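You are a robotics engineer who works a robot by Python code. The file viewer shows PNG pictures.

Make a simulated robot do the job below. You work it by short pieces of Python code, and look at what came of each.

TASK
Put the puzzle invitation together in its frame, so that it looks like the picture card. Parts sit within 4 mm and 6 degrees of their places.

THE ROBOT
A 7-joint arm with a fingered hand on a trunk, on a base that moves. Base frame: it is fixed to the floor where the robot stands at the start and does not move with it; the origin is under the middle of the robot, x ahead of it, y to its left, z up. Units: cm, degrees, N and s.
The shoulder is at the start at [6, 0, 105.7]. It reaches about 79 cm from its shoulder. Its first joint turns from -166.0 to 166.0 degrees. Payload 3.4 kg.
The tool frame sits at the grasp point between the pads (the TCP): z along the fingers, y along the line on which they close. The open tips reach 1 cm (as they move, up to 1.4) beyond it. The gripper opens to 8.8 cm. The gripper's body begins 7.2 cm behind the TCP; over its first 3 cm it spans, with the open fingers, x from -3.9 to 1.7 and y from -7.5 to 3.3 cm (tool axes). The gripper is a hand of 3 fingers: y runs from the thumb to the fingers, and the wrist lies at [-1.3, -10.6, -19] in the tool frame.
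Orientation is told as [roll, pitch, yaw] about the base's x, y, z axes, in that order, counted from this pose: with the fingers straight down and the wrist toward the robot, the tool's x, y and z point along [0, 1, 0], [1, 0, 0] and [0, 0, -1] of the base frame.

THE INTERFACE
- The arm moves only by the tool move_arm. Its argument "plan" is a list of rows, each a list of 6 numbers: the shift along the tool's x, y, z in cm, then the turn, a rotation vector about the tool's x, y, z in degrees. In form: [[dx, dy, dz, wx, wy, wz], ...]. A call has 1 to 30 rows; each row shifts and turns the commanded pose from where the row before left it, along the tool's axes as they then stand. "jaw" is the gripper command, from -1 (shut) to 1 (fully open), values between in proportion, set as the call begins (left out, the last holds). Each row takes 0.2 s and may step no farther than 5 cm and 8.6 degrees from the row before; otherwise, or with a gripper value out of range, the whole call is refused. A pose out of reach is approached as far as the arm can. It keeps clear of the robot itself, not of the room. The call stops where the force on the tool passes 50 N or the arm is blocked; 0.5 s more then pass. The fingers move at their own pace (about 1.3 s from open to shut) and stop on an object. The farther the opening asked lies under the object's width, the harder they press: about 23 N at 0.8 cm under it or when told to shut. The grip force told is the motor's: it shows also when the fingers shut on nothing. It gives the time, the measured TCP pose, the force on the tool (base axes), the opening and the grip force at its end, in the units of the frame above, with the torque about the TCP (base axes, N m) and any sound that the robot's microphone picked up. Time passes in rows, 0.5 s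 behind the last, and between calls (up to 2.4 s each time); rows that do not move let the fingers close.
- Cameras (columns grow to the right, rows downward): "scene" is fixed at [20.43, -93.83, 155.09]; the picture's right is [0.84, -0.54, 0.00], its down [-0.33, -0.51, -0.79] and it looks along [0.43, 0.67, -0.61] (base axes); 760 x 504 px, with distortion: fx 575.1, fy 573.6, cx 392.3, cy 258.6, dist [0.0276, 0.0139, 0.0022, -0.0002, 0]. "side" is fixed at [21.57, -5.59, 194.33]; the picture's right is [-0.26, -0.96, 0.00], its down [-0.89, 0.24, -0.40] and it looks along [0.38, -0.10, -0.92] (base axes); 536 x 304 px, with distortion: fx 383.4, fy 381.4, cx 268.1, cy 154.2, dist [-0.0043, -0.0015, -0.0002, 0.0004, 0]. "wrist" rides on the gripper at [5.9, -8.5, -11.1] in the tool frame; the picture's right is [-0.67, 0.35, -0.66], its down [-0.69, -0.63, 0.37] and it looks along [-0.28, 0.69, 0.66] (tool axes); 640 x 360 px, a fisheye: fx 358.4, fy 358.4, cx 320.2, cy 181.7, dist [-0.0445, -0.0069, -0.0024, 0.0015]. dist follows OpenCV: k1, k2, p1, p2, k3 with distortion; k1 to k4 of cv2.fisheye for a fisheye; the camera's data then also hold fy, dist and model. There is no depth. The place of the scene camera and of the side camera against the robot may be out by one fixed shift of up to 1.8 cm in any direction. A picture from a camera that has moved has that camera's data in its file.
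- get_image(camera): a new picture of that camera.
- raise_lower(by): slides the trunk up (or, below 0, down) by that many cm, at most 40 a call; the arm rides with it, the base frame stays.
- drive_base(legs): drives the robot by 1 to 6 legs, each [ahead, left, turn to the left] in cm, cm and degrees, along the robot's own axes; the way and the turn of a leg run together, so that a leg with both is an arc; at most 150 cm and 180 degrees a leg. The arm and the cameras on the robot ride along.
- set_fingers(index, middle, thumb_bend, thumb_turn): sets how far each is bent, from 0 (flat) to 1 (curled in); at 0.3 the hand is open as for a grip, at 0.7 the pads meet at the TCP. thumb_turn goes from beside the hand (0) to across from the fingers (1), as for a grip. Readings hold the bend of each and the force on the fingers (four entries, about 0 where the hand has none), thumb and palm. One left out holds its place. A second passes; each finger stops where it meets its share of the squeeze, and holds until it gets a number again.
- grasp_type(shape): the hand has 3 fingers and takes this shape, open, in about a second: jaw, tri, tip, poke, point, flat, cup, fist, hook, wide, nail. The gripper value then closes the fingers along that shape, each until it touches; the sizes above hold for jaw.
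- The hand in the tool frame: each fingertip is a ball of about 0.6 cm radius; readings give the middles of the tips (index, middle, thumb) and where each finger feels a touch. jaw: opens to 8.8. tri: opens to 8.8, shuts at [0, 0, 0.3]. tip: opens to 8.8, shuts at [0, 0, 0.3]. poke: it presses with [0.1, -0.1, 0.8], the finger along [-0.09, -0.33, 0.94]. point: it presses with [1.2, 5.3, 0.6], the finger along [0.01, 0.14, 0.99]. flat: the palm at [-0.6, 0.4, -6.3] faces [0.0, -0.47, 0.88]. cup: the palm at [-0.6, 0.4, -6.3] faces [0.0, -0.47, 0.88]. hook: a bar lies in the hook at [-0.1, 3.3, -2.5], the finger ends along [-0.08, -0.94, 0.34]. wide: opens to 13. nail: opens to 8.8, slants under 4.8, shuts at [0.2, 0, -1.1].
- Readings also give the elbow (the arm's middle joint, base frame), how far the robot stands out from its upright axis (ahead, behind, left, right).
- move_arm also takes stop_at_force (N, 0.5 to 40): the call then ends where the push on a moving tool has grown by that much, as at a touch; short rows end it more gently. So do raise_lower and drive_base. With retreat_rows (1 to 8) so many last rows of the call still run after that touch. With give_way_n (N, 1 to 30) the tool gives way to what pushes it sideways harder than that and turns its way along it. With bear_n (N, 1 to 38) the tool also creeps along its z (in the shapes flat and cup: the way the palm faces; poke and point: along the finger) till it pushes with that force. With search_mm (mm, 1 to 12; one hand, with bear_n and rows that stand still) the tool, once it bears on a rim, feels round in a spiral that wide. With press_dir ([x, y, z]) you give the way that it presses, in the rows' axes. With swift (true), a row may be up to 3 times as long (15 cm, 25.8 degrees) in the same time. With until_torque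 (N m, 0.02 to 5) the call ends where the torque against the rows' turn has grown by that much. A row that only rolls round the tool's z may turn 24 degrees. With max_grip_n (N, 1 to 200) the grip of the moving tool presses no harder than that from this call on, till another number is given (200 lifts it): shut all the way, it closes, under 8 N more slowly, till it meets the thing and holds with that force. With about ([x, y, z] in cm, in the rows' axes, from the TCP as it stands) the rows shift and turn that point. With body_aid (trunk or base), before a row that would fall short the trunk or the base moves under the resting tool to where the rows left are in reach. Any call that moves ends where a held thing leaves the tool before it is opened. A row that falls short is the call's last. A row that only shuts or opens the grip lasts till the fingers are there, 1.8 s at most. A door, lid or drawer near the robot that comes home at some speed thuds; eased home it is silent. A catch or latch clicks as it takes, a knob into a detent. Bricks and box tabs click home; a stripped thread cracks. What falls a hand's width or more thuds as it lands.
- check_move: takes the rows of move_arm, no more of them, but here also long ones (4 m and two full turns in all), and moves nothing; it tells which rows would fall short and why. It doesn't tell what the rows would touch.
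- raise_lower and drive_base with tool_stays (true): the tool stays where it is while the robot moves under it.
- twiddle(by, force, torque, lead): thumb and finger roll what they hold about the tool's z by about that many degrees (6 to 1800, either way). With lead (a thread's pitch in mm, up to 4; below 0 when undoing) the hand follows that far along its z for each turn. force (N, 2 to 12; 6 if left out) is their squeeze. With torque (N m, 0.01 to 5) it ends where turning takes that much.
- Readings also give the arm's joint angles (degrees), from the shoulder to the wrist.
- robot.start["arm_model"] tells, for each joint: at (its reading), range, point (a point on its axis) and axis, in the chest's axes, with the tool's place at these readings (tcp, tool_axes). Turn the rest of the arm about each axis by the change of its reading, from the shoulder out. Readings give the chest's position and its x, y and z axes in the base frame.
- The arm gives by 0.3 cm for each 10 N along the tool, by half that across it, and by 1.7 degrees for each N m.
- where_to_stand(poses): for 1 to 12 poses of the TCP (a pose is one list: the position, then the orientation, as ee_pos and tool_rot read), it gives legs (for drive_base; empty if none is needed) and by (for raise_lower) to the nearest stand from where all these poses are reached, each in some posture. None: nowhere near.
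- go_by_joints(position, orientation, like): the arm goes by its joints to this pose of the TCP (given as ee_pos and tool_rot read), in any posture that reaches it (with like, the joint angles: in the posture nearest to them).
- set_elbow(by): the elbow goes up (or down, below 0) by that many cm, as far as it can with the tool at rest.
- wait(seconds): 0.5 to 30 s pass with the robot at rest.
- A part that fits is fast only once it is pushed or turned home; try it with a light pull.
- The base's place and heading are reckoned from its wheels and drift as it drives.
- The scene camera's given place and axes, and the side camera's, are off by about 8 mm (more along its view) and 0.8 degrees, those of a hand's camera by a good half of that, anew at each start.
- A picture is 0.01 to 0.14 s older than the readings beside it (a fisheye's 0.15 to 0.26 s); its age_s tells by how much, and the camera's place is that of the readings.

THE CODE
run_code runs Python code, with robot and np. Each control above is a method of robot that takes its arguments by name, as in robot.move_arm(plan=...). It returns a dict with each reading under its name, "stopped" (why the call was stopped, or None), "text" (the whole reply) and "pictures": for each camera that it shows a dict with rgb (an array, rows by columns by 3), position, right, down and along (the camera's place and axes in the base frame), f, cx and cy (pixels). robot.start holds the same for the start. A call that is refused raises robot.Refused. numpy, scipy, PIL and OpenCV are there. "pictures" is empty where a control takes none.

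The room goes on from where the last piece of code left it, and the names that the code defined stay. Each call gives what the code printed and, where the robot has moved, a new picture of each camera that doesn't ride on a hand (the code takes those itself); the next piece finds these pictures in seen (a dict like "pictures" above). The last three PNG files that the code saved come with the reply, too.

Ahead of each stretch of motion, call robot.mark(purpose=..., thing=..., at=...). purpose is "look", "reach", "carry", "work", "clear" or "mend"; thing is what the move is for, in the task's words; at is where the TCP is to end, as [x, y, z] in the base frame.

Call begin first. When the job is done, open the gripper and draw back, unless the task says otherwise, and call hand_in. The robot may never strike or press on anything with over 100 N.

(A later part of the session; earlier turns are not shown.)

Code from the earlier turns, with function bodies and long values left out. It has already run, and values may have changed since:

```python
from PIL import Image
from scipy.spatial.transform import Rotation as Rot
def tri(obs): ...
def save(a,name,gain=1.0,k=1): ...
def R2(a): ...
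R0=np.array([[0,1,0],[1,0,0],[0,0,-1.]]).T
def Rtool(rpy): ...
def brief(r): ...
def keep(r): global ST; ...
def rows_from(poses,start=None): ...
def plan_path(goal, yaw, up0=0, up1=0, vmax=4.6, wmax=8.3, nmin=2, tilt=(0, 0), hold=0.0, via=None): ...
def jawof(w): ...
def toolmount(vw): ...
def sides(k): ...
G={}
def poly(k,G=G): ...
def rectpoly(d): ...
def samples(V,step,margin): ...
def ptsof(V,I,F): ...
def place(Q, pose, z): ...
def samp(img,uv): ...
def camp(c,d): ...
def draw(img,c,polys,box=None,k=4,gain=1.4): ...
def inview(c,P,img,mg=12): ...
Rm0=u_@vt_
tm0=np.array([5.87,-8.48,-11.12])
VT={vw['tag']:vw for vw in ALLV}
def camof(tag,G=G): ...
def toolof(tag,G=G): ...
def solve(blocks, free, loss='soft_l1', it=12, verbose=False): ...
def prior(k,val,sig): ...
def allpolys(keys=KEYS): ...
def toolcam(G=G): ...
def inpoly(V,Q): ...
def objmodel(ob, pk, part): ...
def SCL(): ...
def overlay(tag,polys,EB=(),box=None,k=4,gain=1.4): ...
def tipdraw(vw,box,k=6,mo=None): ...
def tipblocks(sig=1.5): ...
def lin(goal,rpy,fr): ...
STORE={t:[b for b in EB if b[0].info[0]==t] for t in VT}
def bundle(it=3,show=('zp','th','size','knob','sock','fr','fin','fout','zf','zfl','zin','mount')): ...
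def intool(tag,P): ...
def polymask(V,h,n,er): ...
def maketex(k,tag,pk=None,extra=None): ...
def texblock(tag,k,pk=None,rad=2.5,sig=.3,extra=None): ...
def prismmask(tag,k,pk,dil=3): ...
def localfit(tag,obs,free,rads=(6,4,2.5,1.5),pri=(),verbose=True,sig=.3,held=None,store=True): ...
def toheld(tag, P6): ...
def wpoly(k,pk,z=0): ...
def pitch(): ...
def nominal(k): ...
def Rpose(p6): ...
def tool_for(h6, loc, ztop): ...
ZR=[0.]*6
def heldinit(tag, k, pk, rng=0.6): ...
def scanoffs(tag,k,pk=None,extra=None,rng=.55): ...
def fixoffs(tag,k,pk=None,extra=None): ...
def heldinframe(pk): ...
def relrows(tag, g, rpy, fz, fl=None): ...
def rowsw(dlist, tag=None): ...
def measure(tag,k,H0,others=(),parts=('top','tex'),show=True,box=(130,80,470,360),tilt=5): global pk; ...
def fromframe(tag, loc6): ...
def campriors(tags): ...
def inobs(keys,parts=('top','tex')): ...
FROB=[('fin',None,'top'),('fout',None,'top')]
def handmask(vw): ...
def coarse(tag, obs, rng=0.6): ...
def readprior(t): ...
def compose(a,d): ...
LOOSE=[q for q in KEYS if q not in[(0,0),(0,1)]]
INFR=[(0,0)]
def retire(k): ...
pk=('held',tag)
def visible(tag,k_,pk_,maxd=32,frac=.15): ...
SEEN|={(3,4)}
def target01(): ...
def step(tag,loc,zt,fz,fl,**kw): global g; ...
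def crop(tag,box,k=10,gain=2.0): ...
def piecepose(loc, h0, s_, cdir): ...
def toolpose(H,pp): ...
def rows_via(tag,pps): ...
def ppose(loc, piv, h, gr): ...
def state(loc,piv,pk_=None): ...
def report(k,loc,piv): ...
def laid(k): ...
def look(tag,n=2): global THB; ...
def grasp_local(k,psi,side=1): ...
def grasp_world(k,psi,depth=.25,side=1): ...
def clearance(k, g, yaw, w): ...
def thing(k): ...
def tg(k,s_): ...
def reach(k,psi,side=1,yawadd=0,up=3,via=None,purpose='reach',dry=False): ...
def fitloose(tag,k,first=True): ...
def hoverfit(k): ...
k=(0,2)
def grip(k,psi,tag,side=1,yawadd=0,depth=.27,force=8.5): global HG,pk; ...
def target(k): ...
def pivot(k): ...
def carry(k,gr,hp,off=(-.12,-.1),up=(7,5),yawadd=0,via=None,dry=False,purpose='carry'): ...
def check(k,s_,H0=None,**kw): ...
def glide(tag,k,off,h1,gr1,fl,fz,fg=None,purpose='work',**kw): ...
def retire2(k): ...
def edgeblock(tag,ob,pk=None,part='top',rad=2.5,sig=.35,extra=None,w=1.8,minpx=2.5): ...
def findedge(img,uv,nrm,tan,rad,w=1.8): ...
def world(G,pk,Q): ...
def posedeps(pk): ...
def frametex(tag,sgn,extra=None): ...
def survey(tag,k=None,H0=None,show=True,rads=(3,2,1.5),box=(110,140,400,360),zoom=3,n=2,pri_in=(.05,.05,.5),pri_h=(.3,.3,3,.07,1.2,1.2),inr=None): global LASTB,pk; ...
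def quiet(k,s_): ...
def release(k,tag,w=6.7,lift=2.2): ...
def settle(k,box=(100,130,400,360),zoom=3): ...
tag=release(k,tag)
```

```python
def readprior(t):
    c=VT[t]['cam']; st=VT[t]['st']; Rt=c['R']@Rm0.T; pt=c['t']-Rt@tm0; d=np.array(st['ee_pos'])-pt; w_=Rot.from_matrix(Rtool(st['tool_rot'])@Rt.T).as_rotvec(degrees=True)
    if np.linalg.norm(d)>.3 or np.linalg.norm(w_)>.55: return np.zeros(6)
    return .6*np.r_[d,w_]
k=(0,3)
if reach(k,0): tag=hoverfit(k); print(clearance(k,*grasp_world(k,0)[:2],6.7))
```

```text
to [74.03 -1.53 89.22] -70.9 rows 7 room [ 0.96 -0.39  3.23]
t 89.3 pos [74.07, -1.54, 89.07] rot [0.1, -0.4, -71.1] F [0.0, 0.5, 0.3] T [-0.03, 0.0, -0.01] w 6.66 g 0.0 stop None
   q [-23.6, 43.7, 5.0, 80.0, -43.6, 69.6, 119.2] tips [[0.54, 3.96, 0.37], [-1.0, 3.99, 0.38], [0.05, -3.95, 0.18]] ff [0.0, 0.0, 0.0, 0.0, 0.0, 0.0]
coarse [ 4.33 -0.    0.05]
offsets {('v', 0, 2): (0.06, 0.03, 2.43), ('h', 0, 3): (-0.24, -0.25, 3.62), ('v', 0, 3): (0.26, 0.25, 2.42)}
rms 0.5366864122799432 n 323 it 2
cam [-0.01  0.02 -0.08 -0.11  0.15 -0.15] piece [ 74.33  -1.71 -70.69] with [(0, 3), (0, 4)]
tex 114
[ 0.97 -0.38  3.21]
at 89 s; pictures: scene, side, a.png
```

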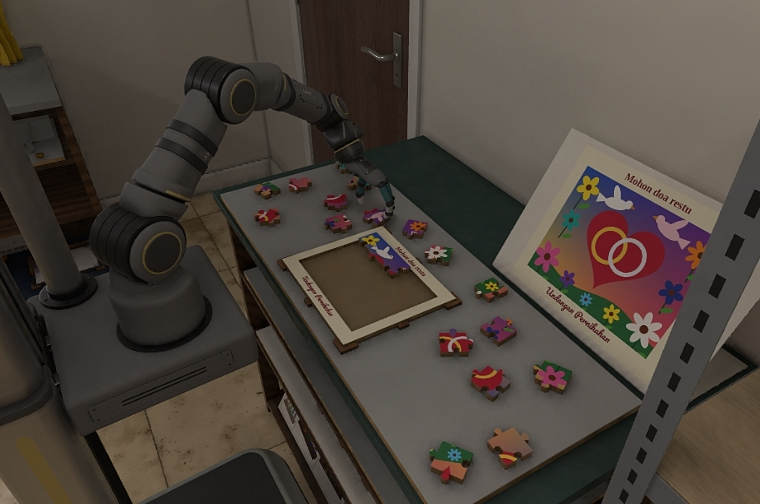

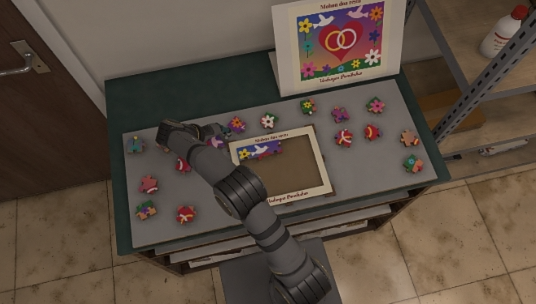

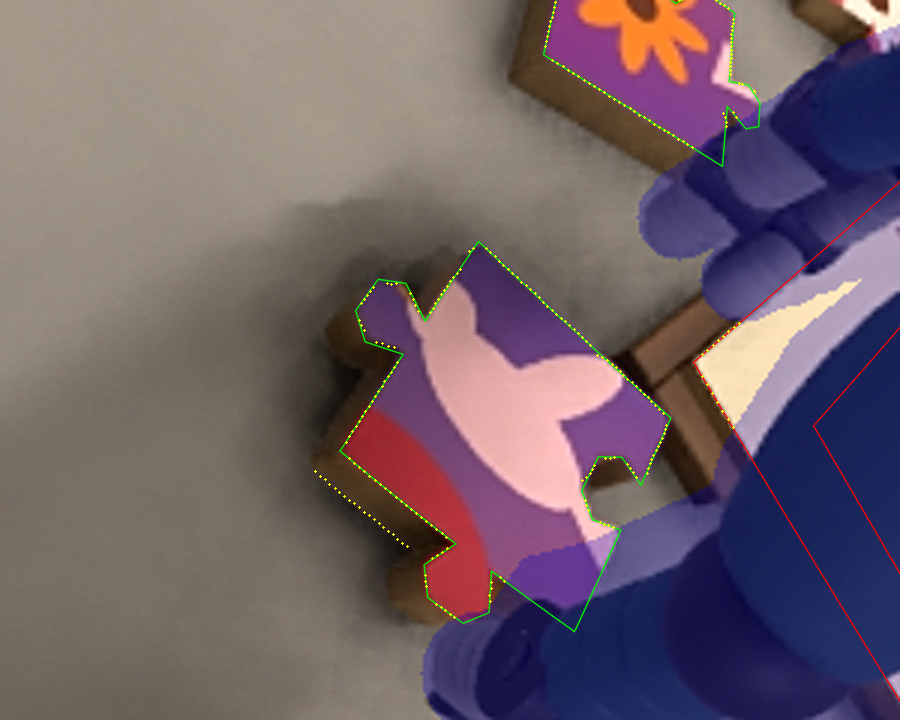

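```python
C,e_=tri([(camof(tag),np.array([309.0,236.3])),(camof('hov00'),np.array([241.9,130.9]))]); print(C,e_,R2(-G['fr'][2])@(C[:2]-G['fr'][:2]),G['fout']/2)
g,yaw,w=grasp_world(k,0)
V=wpoly(k,k)[:,:2]; print('piece to cleat corner',np.linalg.norm(ptsof(V,*samples(V,.05,0))[0]-C[:2],axis=1).min())
for dy,dx,da in[(0,0,0),(-.45,.1,2),(-.5,.15,3),(-.55,.2,4)]:
    R=Rtool([0,0,yaw+da]); gg=g+R@[dx,dy,0]; out=[]
    for t in ST['fingertips']:
        c=(gg+R@t)[:2]; Vc=place(rectpoly(2*np.abs(R2(-G['fr'][2])@(C[:2]-G['fr'][:2]))),G['fr'],0)[:,:2]
        out.append([np.linalg.norm(ptsof(Vc,*samples(Vc,.05,0))[0]-c,axis=1).min()-.6,np.linalg.norm(ptsof(V,*samples(V,.05,0))[0]-c,axis=1).min()-.6,(R2(-G[k][2])@(c-G[k][:2]))[1]])
    print(dy,dx,da,np.round(out,2).tolist())
```

```text
[74.19035636 -5.00635011 86.08514231] [array([ 0., -0.]), array([-0.,  0.])] [12.1773268  14.20252294] [11.37204589 13.48009797]
piece to cleat corner 0.895461626507928
0 0 0 [[1.05, 0.91, 0.31], [-0.37, 0.94, -1.23], [6.58, 0.51, -0.18]]
-0.45 0.1 2 [[1.17, 0.44, 0.53], [-0.31, 0.52, -1.01], [6.98, 0.96, -0.23]]
-0.5 0.15 3 [[1.28, 0.37, 0.64], [-0.22, 0.48, -0.9], [7.02, 1.01, -0.26]]
-0.55 0.2 4 [[1.38, 0.3, 0.75], [-0.14, 0.44, -0.79], [7.06, 1.06, -0.29]]
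at 89 s; pictures: none, as the robot has not moved
```

```python
def grip(k,psi,tag,side=1,yawadd=0,depth=.2,force=8.5,adj=(0,0,0),guard=None):
    global pk,HG
    g,yaw,w=grasp_world(k,psi,depth,side); yaw+=yawadd+adj[2]; g=g+Rtool([0,0,yaw])@[adj[0],adj[1],0]
    robot.mark(purpose='reach',thing=thing(k),at=g.tolist())
    kw={'stop_at_force':guard} if guard else {}
    r=keep(robot.move_arm(plan=relrows(tag,g+[0,0,.04],[0,0,yaw],[.25,.6,.88,1],[.55,1,1,1]),**kw)); brief(r)
    if r['stopped']: return False
    tag=tg(k,'p'); look(tag); lo=[q for q in LOOSE if (q in SEEN and visible(tag,q,q,30,.3)) or q==k]
    localfit(tag,[(q,q,'top') for q in lo]+[(k,k,'tex'),(k,k,'bot')],[],rads=(6,3,1.5),verbose=False)
    R,p=toolof(tag); e=(g-p)@R; print('to go',np.round(e,3))
    if np.abs(e).max()>.45: return False
    r=keep(robot.move_arm(plan=[[float(e[0])*.8,float(e[1])*.5,float(e[2])*(.9 if e[2]>0 else .6),0,0,0]]+[ZR]*4,jaw=-1,max_grip_n=force)); brief(r); print('  touch',r.get('touch'))
    tag=tg(k,'g'); v=look(tag); pk=('held',tag); H0=toheld(tag,np.r_[G[k],G['zp']]); lo.remove(k); best=None
    for dd in(0,-.25,-.5,.25):
        G[pk]=H0+[dd,0,0,0,0,0]; G['cam',tag]=readprior(tag)
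        localfit(tag,[(q,q,'top') for q in lo]+[(k,pk,'top'),(k,pk,'tex'),(k,pk,'bot')],[pk],held=(k,pk),rads=(5,3,1.5),pri=[prior(pk,G[pk],[.5,.5,5,.1,2,2])],verbose=False)
        sc_=sum(np.sum(1/(1+b[0](G)**2)) for b in STORE[tag] if b[0].info[1]==k)
        if best is None or sc_>best[0]: best=(sc_,G[pk].copy(),G['cam',tag].copy())
    STORE.pop(tag); G[pk]=best[1]; G['cam',tag]=best[2]
    HG=G[pk].copy(); dep=np.array(r['fingertips'])[:,2]+HG[3]; print('held',np.round(HG,2),'depth',np.round(dep,2),'score',round(best[0]))
    save(overlay(tag,[(wpoly(k,pk),(0,255,0))],(),(200,160,400,360),3),'a.png')
    return dep.mean()>.15 and r['width']>w-1.0
ok=grip(k,0,tag,adj=(.47,-.3,5.5),guard=4,depth=.24); print(ok)
```

```text
t 90.8 pos [74.28, -0.95, 86.84] rot [0.1, 0.2, -64.8] F [-0.5, -0.4, -0.1] T [-0.03, -0.01, 0.02] w 6.66 g 0.0 stop None
   q [-23.8, 44.8, 5.0, 82.5, -46.2, 63.7, 117.6] tips [[0.54, 3.96, 0.37], [-1.0, 3.99, 0.38], [0.05, -3.95, 0.18]] ff [0.0, 0.1, 0.1, 0.1, 0.0, 0.1]
to go [-0.011  0.056  0.29 ]
t 92.4 pos [74.31, -1.03, 86.68] rot [0.1, 0.2, -64.8] F [0.2, -0.6, -1.2] T [0.04, 0.02, -0.01] w 4.92 g 8.2 stop None
   q [-23.7, 45.0, 4.9, 82.6, -46.2, 63.3, 117.7] tips [[0.58, 3.23, 0.37], [-1.01, 3.02, 0.32], [0.16, -3.06, 0.31]] ff [4.1, 3.4, 0.0, 0.1, 7.6, 0.1]
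  touch [[0.53, 2.82, 0.49], [-0.87, 2.65, 0.28], [-0.08, -2.54, 0.31]]
held [ 0.5  -0.23 -5.76  0.02  0.29 -0.01] depth [0.39 0.34 0.33] score 172
True
at 92 s; pictures: scene, side, a.png
```

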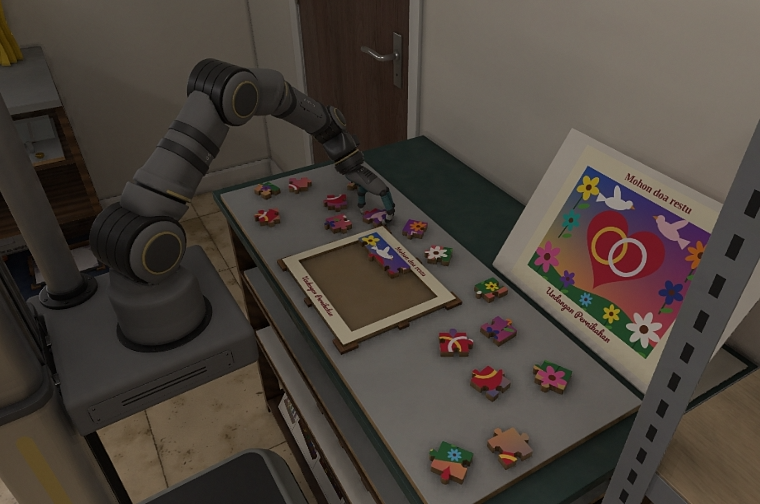

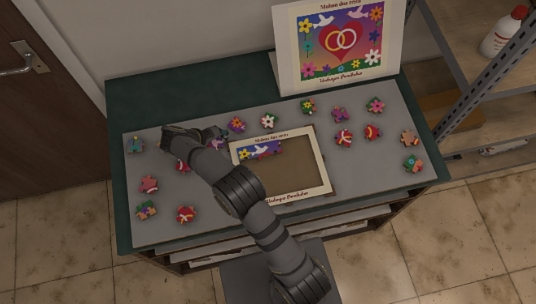

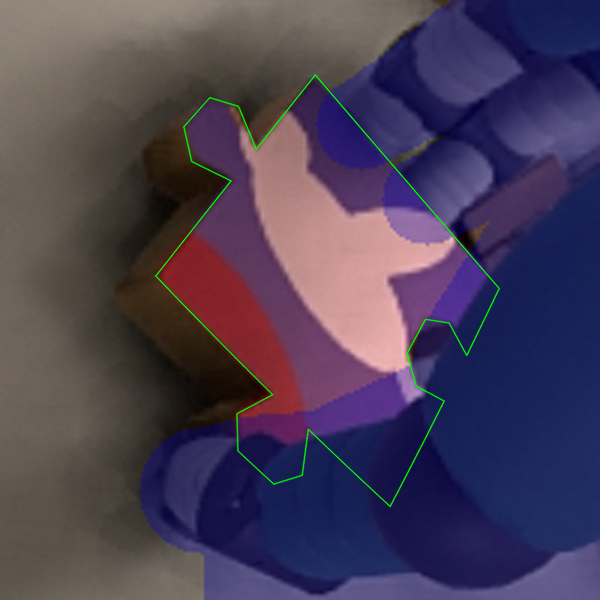

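```python
g1=np.array([-.15,.02])
if carry(k,g1,.75,up=(6,5)): tag=check(k,'c',HG)
```

```text
to [ 67.57 -23.4   89.04] [1.7 8.5 4. ] rows 12 7.61
t 95.9 pos [67.71, -23.23, 88.77] rot [1.8, 8.4, 3.7] F [1.0, -0.9, -0.4] T [0.0, -0.03, 0.02] w 4.92 g 8.9 stop None
   q [56.1, 24.8, 41.1, 117.4, -9.8, 17.8, -15.8] tips [[0.58, 3.23, 0.37], [-1.01, 3.02, 0.32], [0.16, -3.06, 0.31]] ff [4.1, 3.3, 0.1, 0.1, 7.5, 0.0]
c03_0 cam [-0.1  -0.15  0.04  0.06 -0.05  0.11] fr moved [-0.004 -0.    -0.007]
  (0, 0) [ 0.01 -0.   -0.1 ]*  (0, 1) [ 0.    0.05 -0.08]*  (0, 2) [-0.03  0.1  -0.14]*
  held [ 0.47 -0.19 -6.07  0.03 -0.62  0.32] sd [0.009 0.006 0.063 0.012] score 155 [('top', 78), ('tex', 102), ('bot', 19)]
  off [-0.061 -0.016 -0.368] h 0.48 slope [-0.154  0.005] corners TR,TL,BL,BR [0.04 0.06 0.73 0.71]
at 96 s; pictures: scene, side, a.png
```

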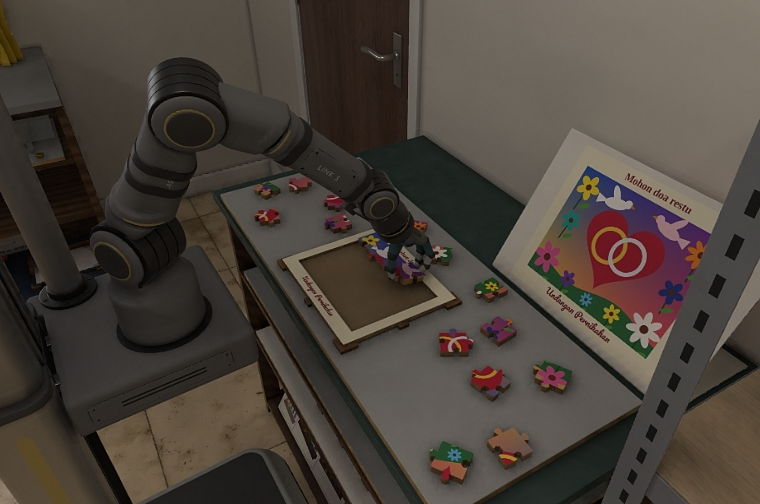

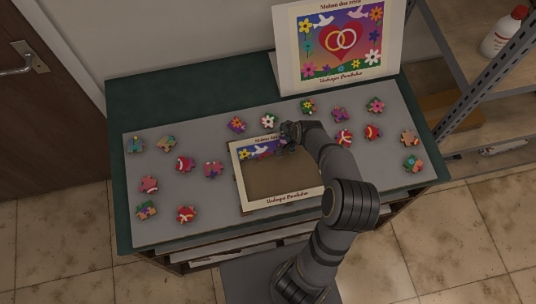

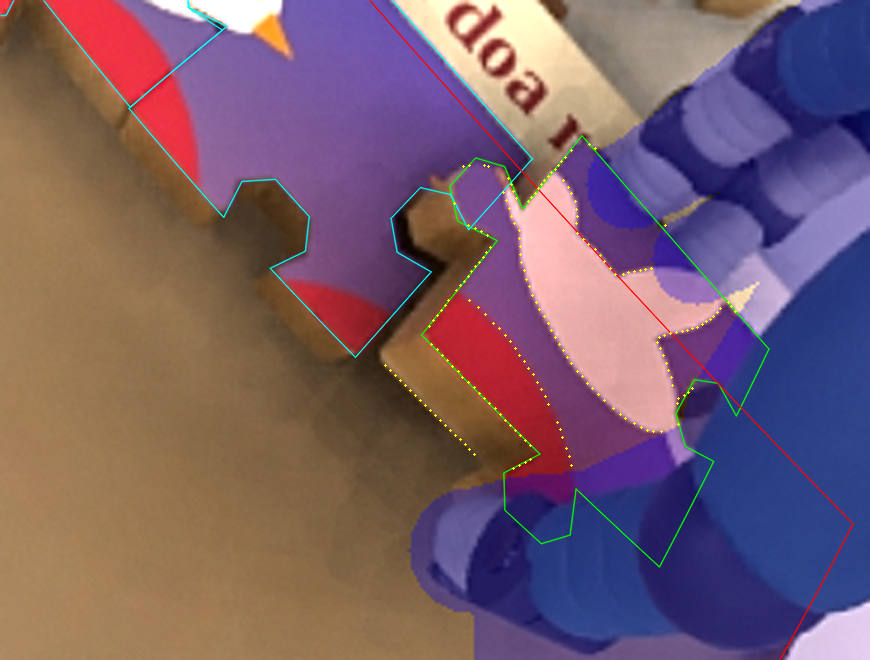

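```python
r=glide(tag,k,(-.03,-.06),.16,g1,[.6,1,1],[.4,.8,1])
tag=check(k,'d')
```

```text
t 96.8 pos [67.63, -23.25, 88.72] rot [2.7, 8.3, 4.4] F [-0.2, -0.3, -0.2] T [-0.05, 0.01, 0.01] w 4.92 g 8.2 stop None
   q [58.1, 25.9, 42.7, 117.1, -9.0, 18.0, -17.7] tips [[0.58, 3.23, 0.37], [-0.91, 2.96, 0.29], [0.16, -3.06, 0.31]] ff [4.2, 3.4, 0.0, 0.0, 7.5, 0.1]
d03_0 cam [-0.06 -0.04 -0.04  0.07 -0.17  0.03] fr moved [-0.001  0.001 -0.003]
  (0, 0) [ 0.01 -0.   -0.03]  (0, 1) [-0.    0.04 -0.08]  (0, 2) [-0.03  0.1  -0.05]
  held [ 0.45 -0.2  -6.24  0.05  0.49  0.29] sd [0.009 0.006 0.063 0.012] score 157 [('top', 77), ('tex', 100), ('bot', 20)]
  off [-0.089  0.126  0.028] h 0.435 slope [-0.151  0.04 ] corners TR,TL,BL,BR [-0.16  0.02  0.67  0.49]
at 97 s; pictures: scene, side, a.png
```

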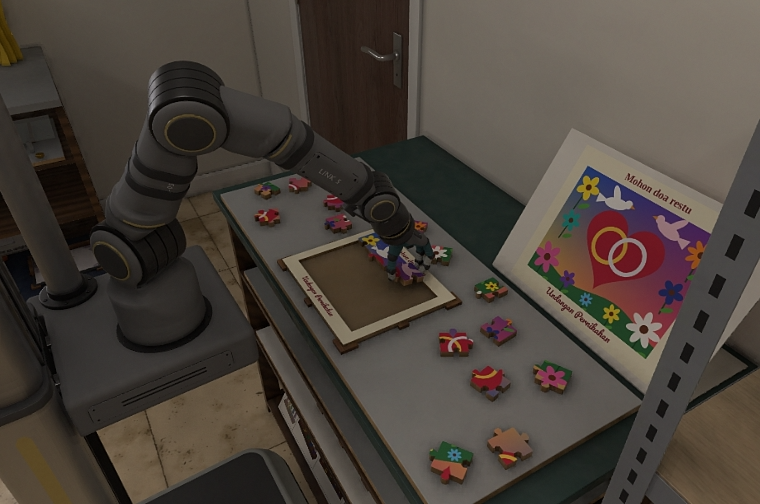

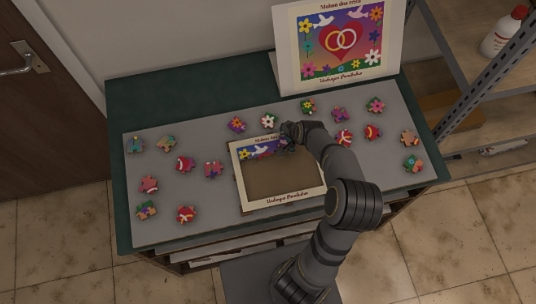

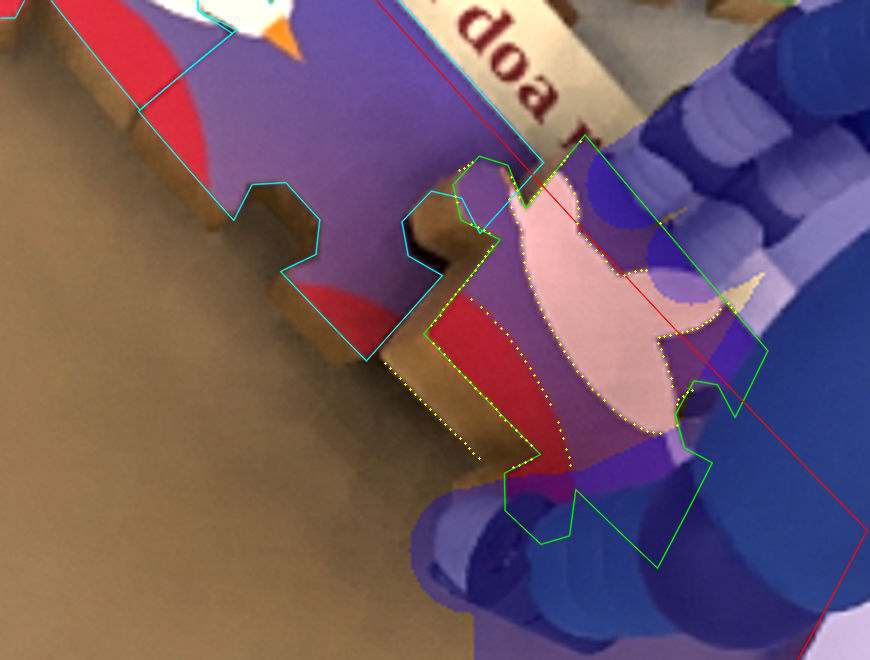

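```python
def route(tag,k,way,purpose='work',H=None,**kw):
    # way: list of (offset x, offset y, pivot height, slopes)
    loc=target(k); piv=pivot(k); H=G['held',tag] if H is None else H
    pps=[ppose(compose(loc,(a,b)),piv,h,np.array(gr)) for a,b,h,gr in way]; R,p=toolof(tag); tp=[toolpose(H,pp) for pp in pps]
    robot.mark(purpose=purpose,thing=thing(k),at=tp[-1][0].tolist())
    r=keep(robot.move_arm(plan=rows_from(tp,start=(p,R)),**kw)); brief(r); return r
r=route(tag,k,[(-.14,-.1,.5,g1),(-.18,-.25,.42,g1),(-.18,-.28,.25,g1),(-.12,-.2,.17,g1),(-.05,-.08,.15,g1),(.0,.03,.15,g1)],H=G['held','c03_0'])
tag=check(k,'e')
```

```text
t 98.3 pos [67.58, -23.5, 88.52] rot [2.7, 8.2, 4.3] F [-0.5, -0.2, 1.0] T [-0.01, -0.01, -0.01] w 4.89 g 8.1 stop None
   q [58.0, 26.3, 42.4, 116.9, -9.2, 17.9, -17.8] tips [[0.46, 3.26, 0.45], [-0.95, 3.08, 0.44], [0.16, -3.06, 0.31]] ff [4.3, 3.4, 0.0, 0.0, 7.6, 0.0]
e03_0 cam [-0.23 -0.21  0.04  0.18  0.03  0.04] fr moved [0.003 0.002 0.   ]
  (0, 0) [ 0.   -0.01 -0.09]  (0, 1) [-0.    0.04 -0.03]  (0, 2) [-0.03  0.1  -0.02]
  held [ 0.46 -0.19 -6.1   0.03 -0.51  0.35] sd [0.009 0.005 0.061 0.012] score 164 [('top', 84), ('tex', 101), ('bot', 20)]
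  off [-0.05  -0.209  0.142] h 0.187 slope [-0.153  0.024] corners TR,TL,BL,BR [-0.34 -0.23  0.43  0.33]
at 98 s; pictures: scene, side, a.png
```

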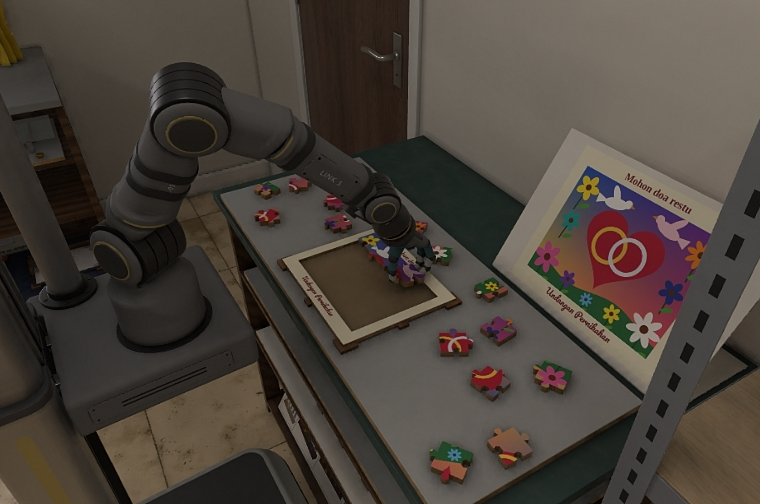

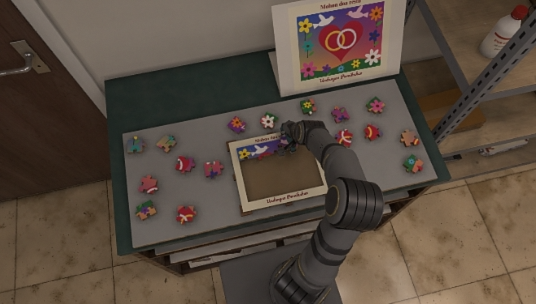

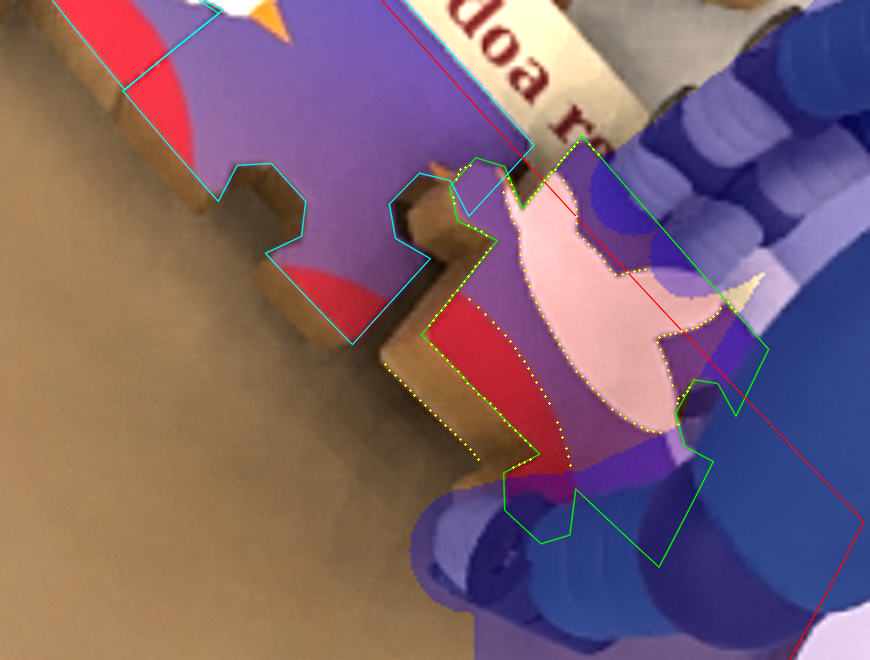

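```python
d,h,gr=state(target(k),pivot(k))
r=glide(tag,k,(.0,.01),h-.02,gr,[.5,1],[.5,1])
tag=check(k,'f')
```

```text
t 99.0 pos [67.73, -23.2, 88.42] rot [2.7, 8.2, 4.3] F [-0.1, -0.7, -0.5] T [0.0, 0.0, -0.04] w 4.89 g 8.5 stop None
   q [57.4, 26.2, 42.1, 116.9, -9.3, 17.8, -17.4] tips [[0.46, 3.26, 0.45], [-0.95, 3.08, 0.44], [0.16, -3.06, 0.31]] ff [4.2, 3.3, 0.0, 0.0, 7.5, 0.0]
f03_0 cam [-0.11 -0.18  0.1   0.11 -0.03  0.12] fr moved [ 0.002  0.001 -0.002]
  (0, 0) [ 0.   -0.01 -0.04]  (0, 1) [-0.    0.04 -0.05]  (0, 2) [-0.03  0.1  -0.06]
  held [ 0.46 -0.2  -6.16  0.01  0.55  0.77] sd [0.009 0.006 0.061 0.012] score 160 [('top', 77), ('tex', 102), ('bot', 20)]
  off [-0.009 -0.009  0.181] h 0.288 slope [-0.161  0.043] corners TR,TL,BL,BR [-0.35 -0.16  0.54  0.35]
at 99 s; pictures: scene, side, a.png
```

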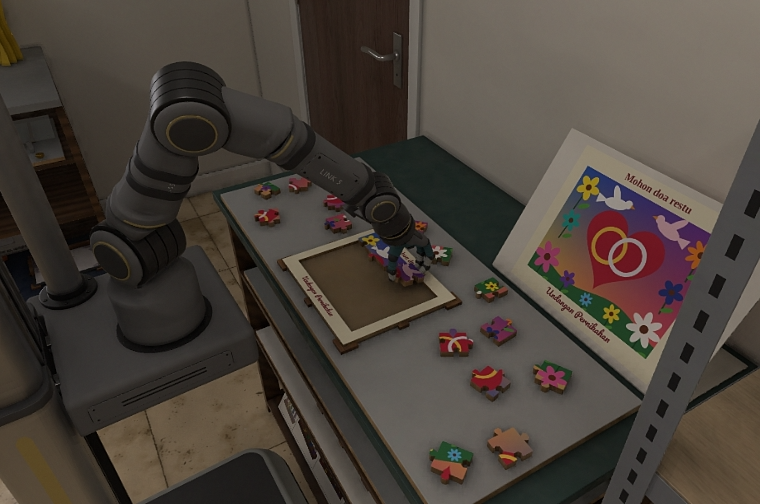

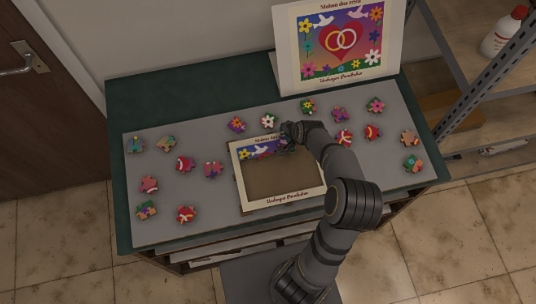

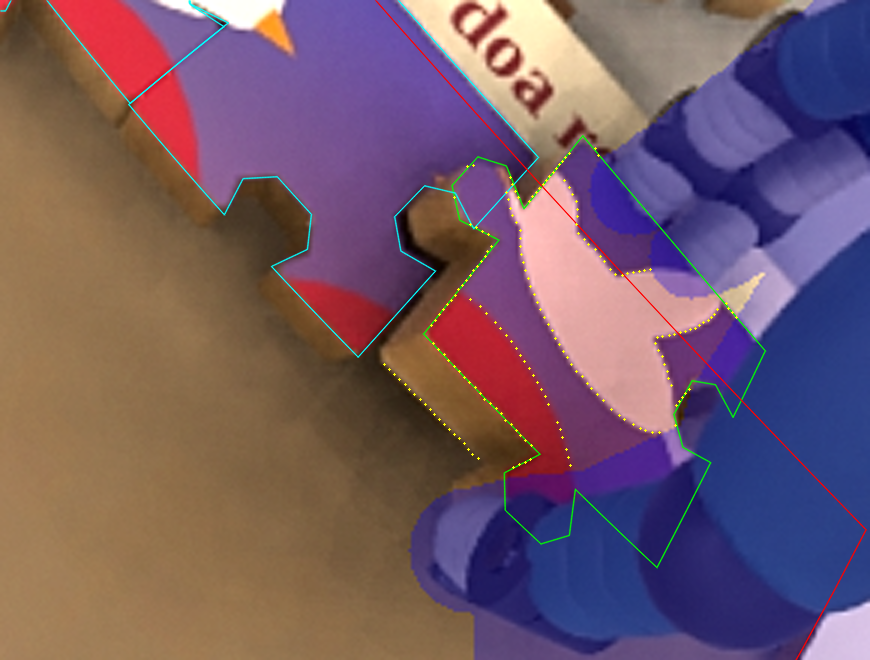

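```python
robot.mark(purpose='work',thing=thing(k),at=(toolof(tag)[1]-[0,0,.45]).tolist())
r=keep(robot.raise_lower(by=-.45,stop_at_force=3.5)); brief(r); print(r['trunk travel left (down, up)'],r['chest position'])
tag=check(k,'t')
```

```text
t 100.1 pos [67.74, -23.27, 88.15] rot [2.7, 8.1, 4.3] F [0.6, -1.2, 2.3] T [0.0, -0.07, -0.01] w 4.86 g 8.3 stop the force on the tool changed by as much as was asked; the commanded pose is now the measured one
   q [57.2, 26.3, 41.8, 117.0, -9.0, 17.5, -17.7] tips [[0.39, 3.08, 0.42], [-0.92, 3.0, 0.43], [0.16, -3.06, 0.31]] ff [4.3, 4.4, 0.1, 0.0, 7.6, 0.0]
[-53.1, 5.9] [20.42, -13.84, 105.82]
t03_0 cam [-0.01 -0.04  0.13  0.11 -0.08  0.13] fr moved [-0.     0.002  0.001]
  (0, 0) [ 0.   -0.01 -0.  ]  (0, 1) [0.   0.04 0.  ]  (0, 2) [-0.02  0.1   0.03]
  held [ 0.43 -0.22 -6.21  0.02  2.58  0.92] sd [0.01  0.006 0.062 0.013] score 158 [('top', 78), ('tex', 99), ('bot', 20)]
  off [0.009 0.057 0.091] h 0.125 slope [-0.161  0.078] corners TR,TL,BL,BR [-0.68 -0.33  0.37  0.02]
at 100 s; pictures: scene, side, a.png
```

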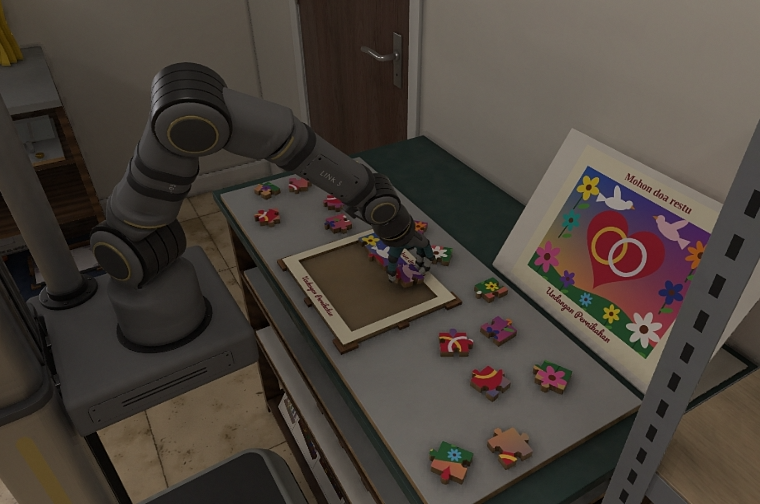

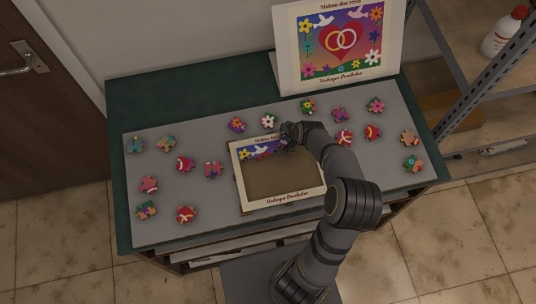

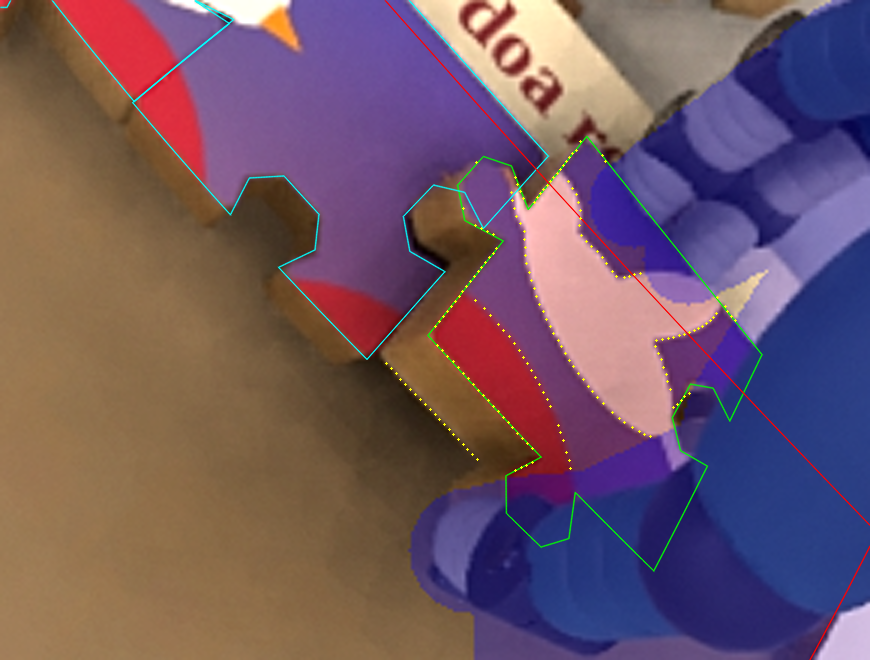

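```python
r=route(tag,k,[(.0,-.06,.12,(-.15,.04)),(0,-.12,.05,(-.13,.04)),(0,-.12,-.1,(-.09,.04)),(0,-.12,-.22,(-.06,.04)),(0,-.12,-.3,(-.04,.04))],H=G['held','f03_0'],stop_at_force=5)
tag=check(k,'u')
```

```text
t 101.5 pos [67.5, -23.55, 87.84] rot [1.7, 1.7, 4.3] F [0.4, -1.4, 0.9] T [-0.01, 0.0, -0.03] w 4.86 g 8.3 stop None
   q [64.5, 26.5, 47.3, 122.7, -7.6, 7.7, -22.2] tips [[0.39, 3.08, 0.42], [-0.92, 3.0, 0.43], [0.16, -3.06, 0.31]] ff [4.2, 3.5, 0.1, 0.1, 7.7, 0.0]
u03_0 cam [-0.01  0.01  0.07  0.27  0.39  0.09] fr moved [-0.002  0.    -0.002]
  (0, 0) [-0.01 -0.02 -0.09]  (0, 1) [-0.02  0.04 -0.07]  (0, 2) [-0.04  0.01  0.29]*
  held [ 0.43 -0.2  -5.93  0.02  0.85  0.61] sd [0.011 0.006 0.061 0.014] score 148 [('top', 82), ('tex', 101)]
  off [-0.021 -0.028  0.215] h -0.269 slope [-0.05   0.046] corners TR,TL,BL,BR [-0.63 -0.42 -0.2  -0.41]
at 102 s; pictures: scene, side, a.png
```

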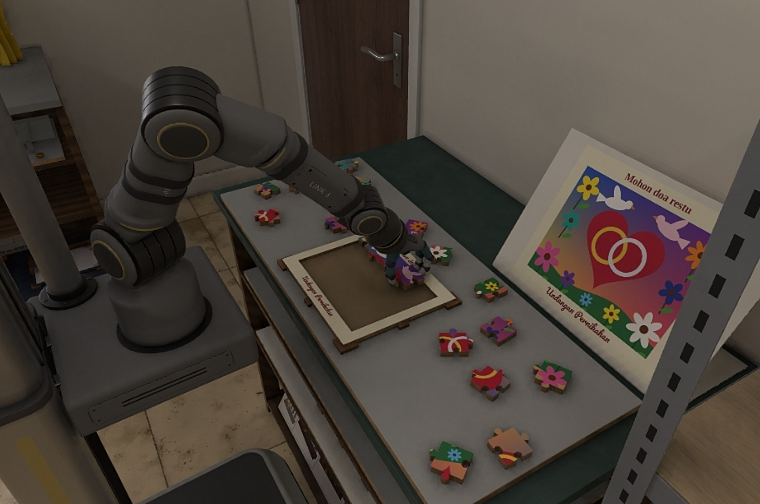

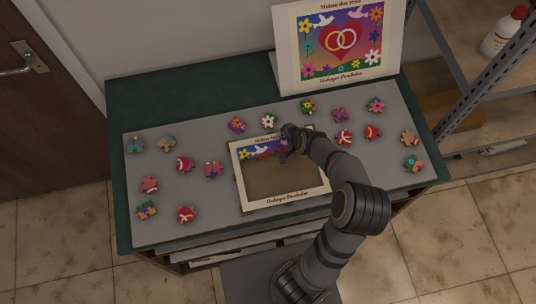

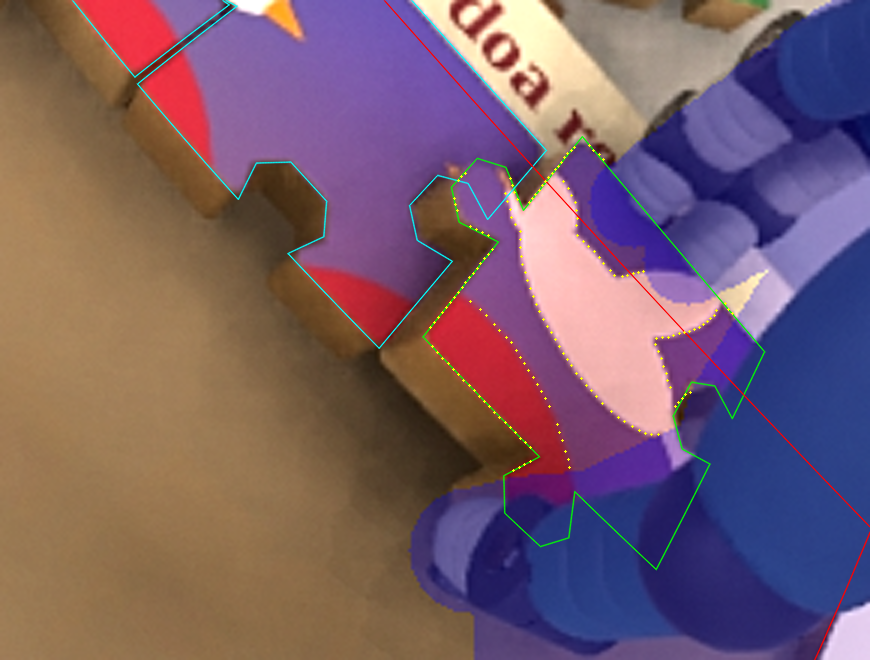

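```python
tag=release(k,tag)
if k in INFR:
    save(np.array(Image.open('a.png')),'b.png'); k=(0,4)
    if reach(k,-90): tag=hoverfit(k)
```

```text
t 104.2 pos [67.45, -23.33, 90.04] rot [-0.5, -0.6, 4.2] F [-0.6, 0.1, 0.2] T [-0.02, 0.01, -0.03] w 6.89 g 0.0 stop None
   q [68.9, 21.8, 52.3, 125.3, -6.2, 6.7, -22.4] tips [[0.5, 3.95, 0.53], [-0.9, 3.92, 0.35], [0.05, -3.96, 0.26]] ff [0.0, 0.1, 0.1, 0.0, 0.0, 0.0]
r03_0 cam [-0.04  0.01  0.03  0.68  0.06  0.1 ] fr moved [ 0.002 -0.001 -0.002]
  (0, 0) [-0.01 -0.01 -0.05]  (0, 1) [-0.01  0.04 -0.05]  (0, 2) [-0.04  0.01 -0.23]
  held [ 0.44 -0.38 -7.24 -2.93 -0.07  0.22] sd [0.015 0.012 0.072 0.025] score 181 [('top', 110), ('tex', 111)]
  top corners over laid level [-0.06 -0.05 -0.07 -0.09] off nominal [-0.05 -0.02 -1.04]
  LAID
to [78.69 -9.69 89.22] 38.3 rows 7 room [6.77 7.71 0.84]
t 105.9 pos [78.73, -9.71, 89.53] rot [0.2, 0.1, 38.2] F [0.0, 0.2, 0.4] T [-0.02, 0.01, -0.03] w 7.06 g 0.1 stop None
   q [40.6, 48.3, 50.3, 91.4, -18.3, 26.5, -34.1] tips [[0.51, 4.02, 0.36], [-0.89, 4.07, 0.32], [0.01, -4.1, 0.29]] ff [0.1, 0.0, 0.0, 0.1, 0.0, 0.1]
coarse [ 4.23 -0.1  -0.  ]
offsets {('h', 0, 4): (0.22, 0.21, 2.27)}
rms 0.3924500323895205 n 373 it 1
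cam [-0.04  0.05 -0.09 -0.13  0.23  0.02] piece [ 79.1   -9.71 128.37] with [(0, 4), (2, 4)]
tex 160
at 106 s; pictures: scene, side, b.png, a.png
```

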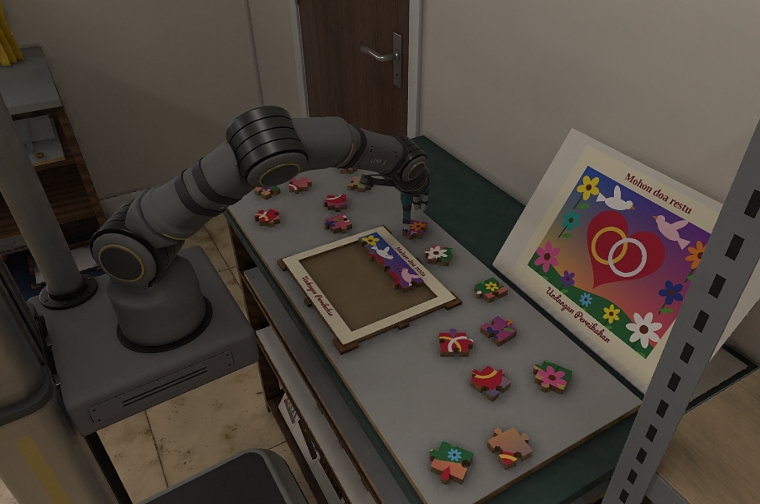

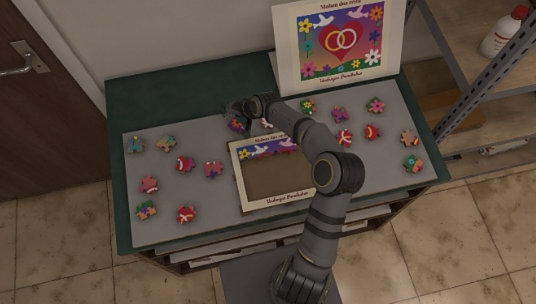

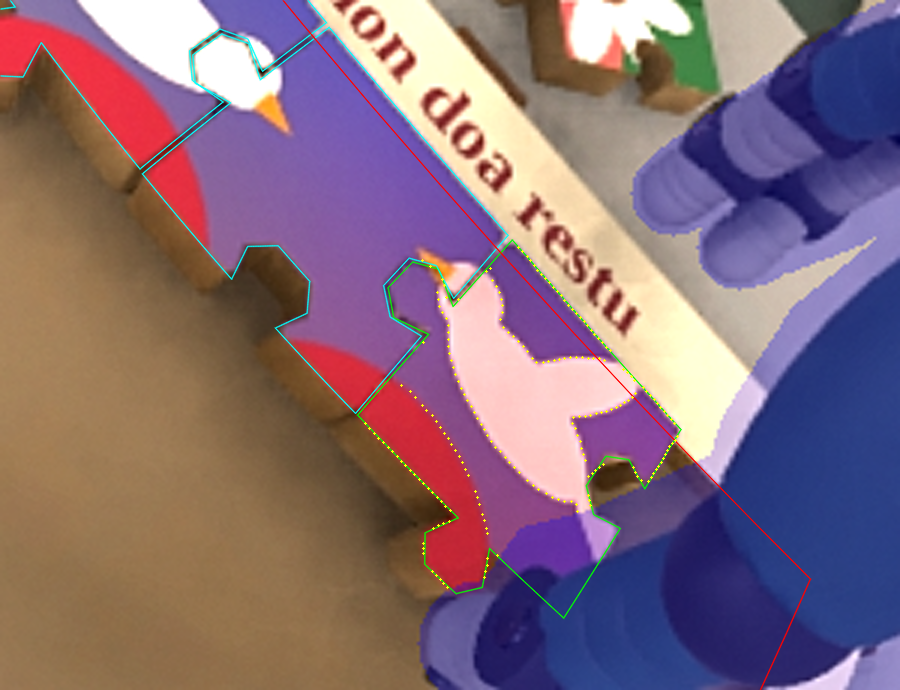

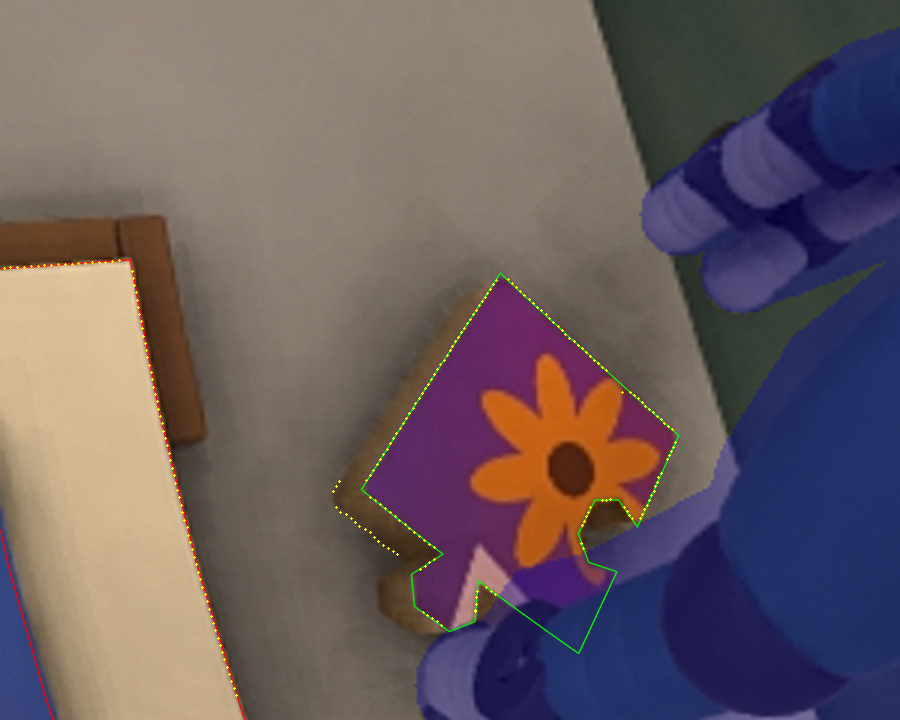

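```python
G['zin']=G['zf']+.555
ok=grip(k,-90,tag,depth=.16); print(ok)
g1=np.array([-.15,.03])
if ok and carry(k,g1,.85,off=(-.3,-.3),up=(6,6)): tag=check(k,'c',HG)
```

```text
t 107.2 pos [78.87, -9.96, 86.68] rot [-0.1, -0.5, 38.5] F [-0.2, 0.0, -0.7] T [0.01, 0.01, -0.02] w 7.06 g 0.0 stop None
   q [40.0, 51.9, 48.8, 91.1, -19.4, 23.4, -35.9] tips [[0.51, 4.02, 0.36], [-0.89, 4.07, 0.32], [0.01, -4.1, 0.29]] ff [0.0, 0.0, 0.1, 0.0, 0.1, 0.1]
to go [0.287 0.013 0.056]
t 108.8 pos [78.8, -9.64, 86.75] rot [-0.1, -0.5, 38.5] F [0.9, -0.2, 0.0] T [-0.01, 0.04, -0.01] w 5.53 g 8.5 stop None
   q [39.8, 51.7, 48.6, 91.6, -19.4, 23.0, -35.6] tips [[0.47, 3.05, 0.39], [-0.91, 3.12, 0.25], [0.07, -3.54, 0.24]] ff [0.4, 0.0, 0.0, 0.0, 0.4, 0.0]
  touch [[0.54, 2.44, 0.47], None, [0.01, -3.07, 0.27]]
held [ 0.23 -0.26 89.77 -0.08  0.38 -0.22] depth [0.31 0.17 0.16] score 229
True
to [ 67.89 -28.32  89.11] [ -8.8   1.4 -92.2] rows 19 8.07
t 112.9 pos [67.76, -28.26, 88.85] rot [-8.9, 1.3, -92.1] F [0.7, 0.6, -0.1] T [0.0, 0.01, 0.0] w 4.93 g 8.7 stop None
   q [-20.4, 39.4, -33.7, 95.0, -18.9, 56.5, 92.6] tips [[0.62, 2.95, 0.33], [-0.9, 3.02, 0.29], [-0.04, -3.33, 0.11]] ff [4.8, 3.1, 0.0, 0.1, 7.9, 0.1]
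c04_0 cam [ 0.1   0.05  0.24 -0.04  0.2   0.35] fr moved [-0.007 -0.004 -0.022]
  (0, 3) [-0.01  0.07 -1.3 ]*
  held [ 0.24 -0.22 89.65 -0.01  0.82 -0.83] sd [0.007 0.005 0.056 0.01 ] score 210 [('top', 78), ('tex', 131), ('bot', 55)]
  off [-0.289 -0.349  0.642] h 0.918 slope [-0.145  0.036] corners TR,TL,BL,BR [0.39 0.55 1.18 1.02]
at 113 s; pictures: scene, side, a.png
```

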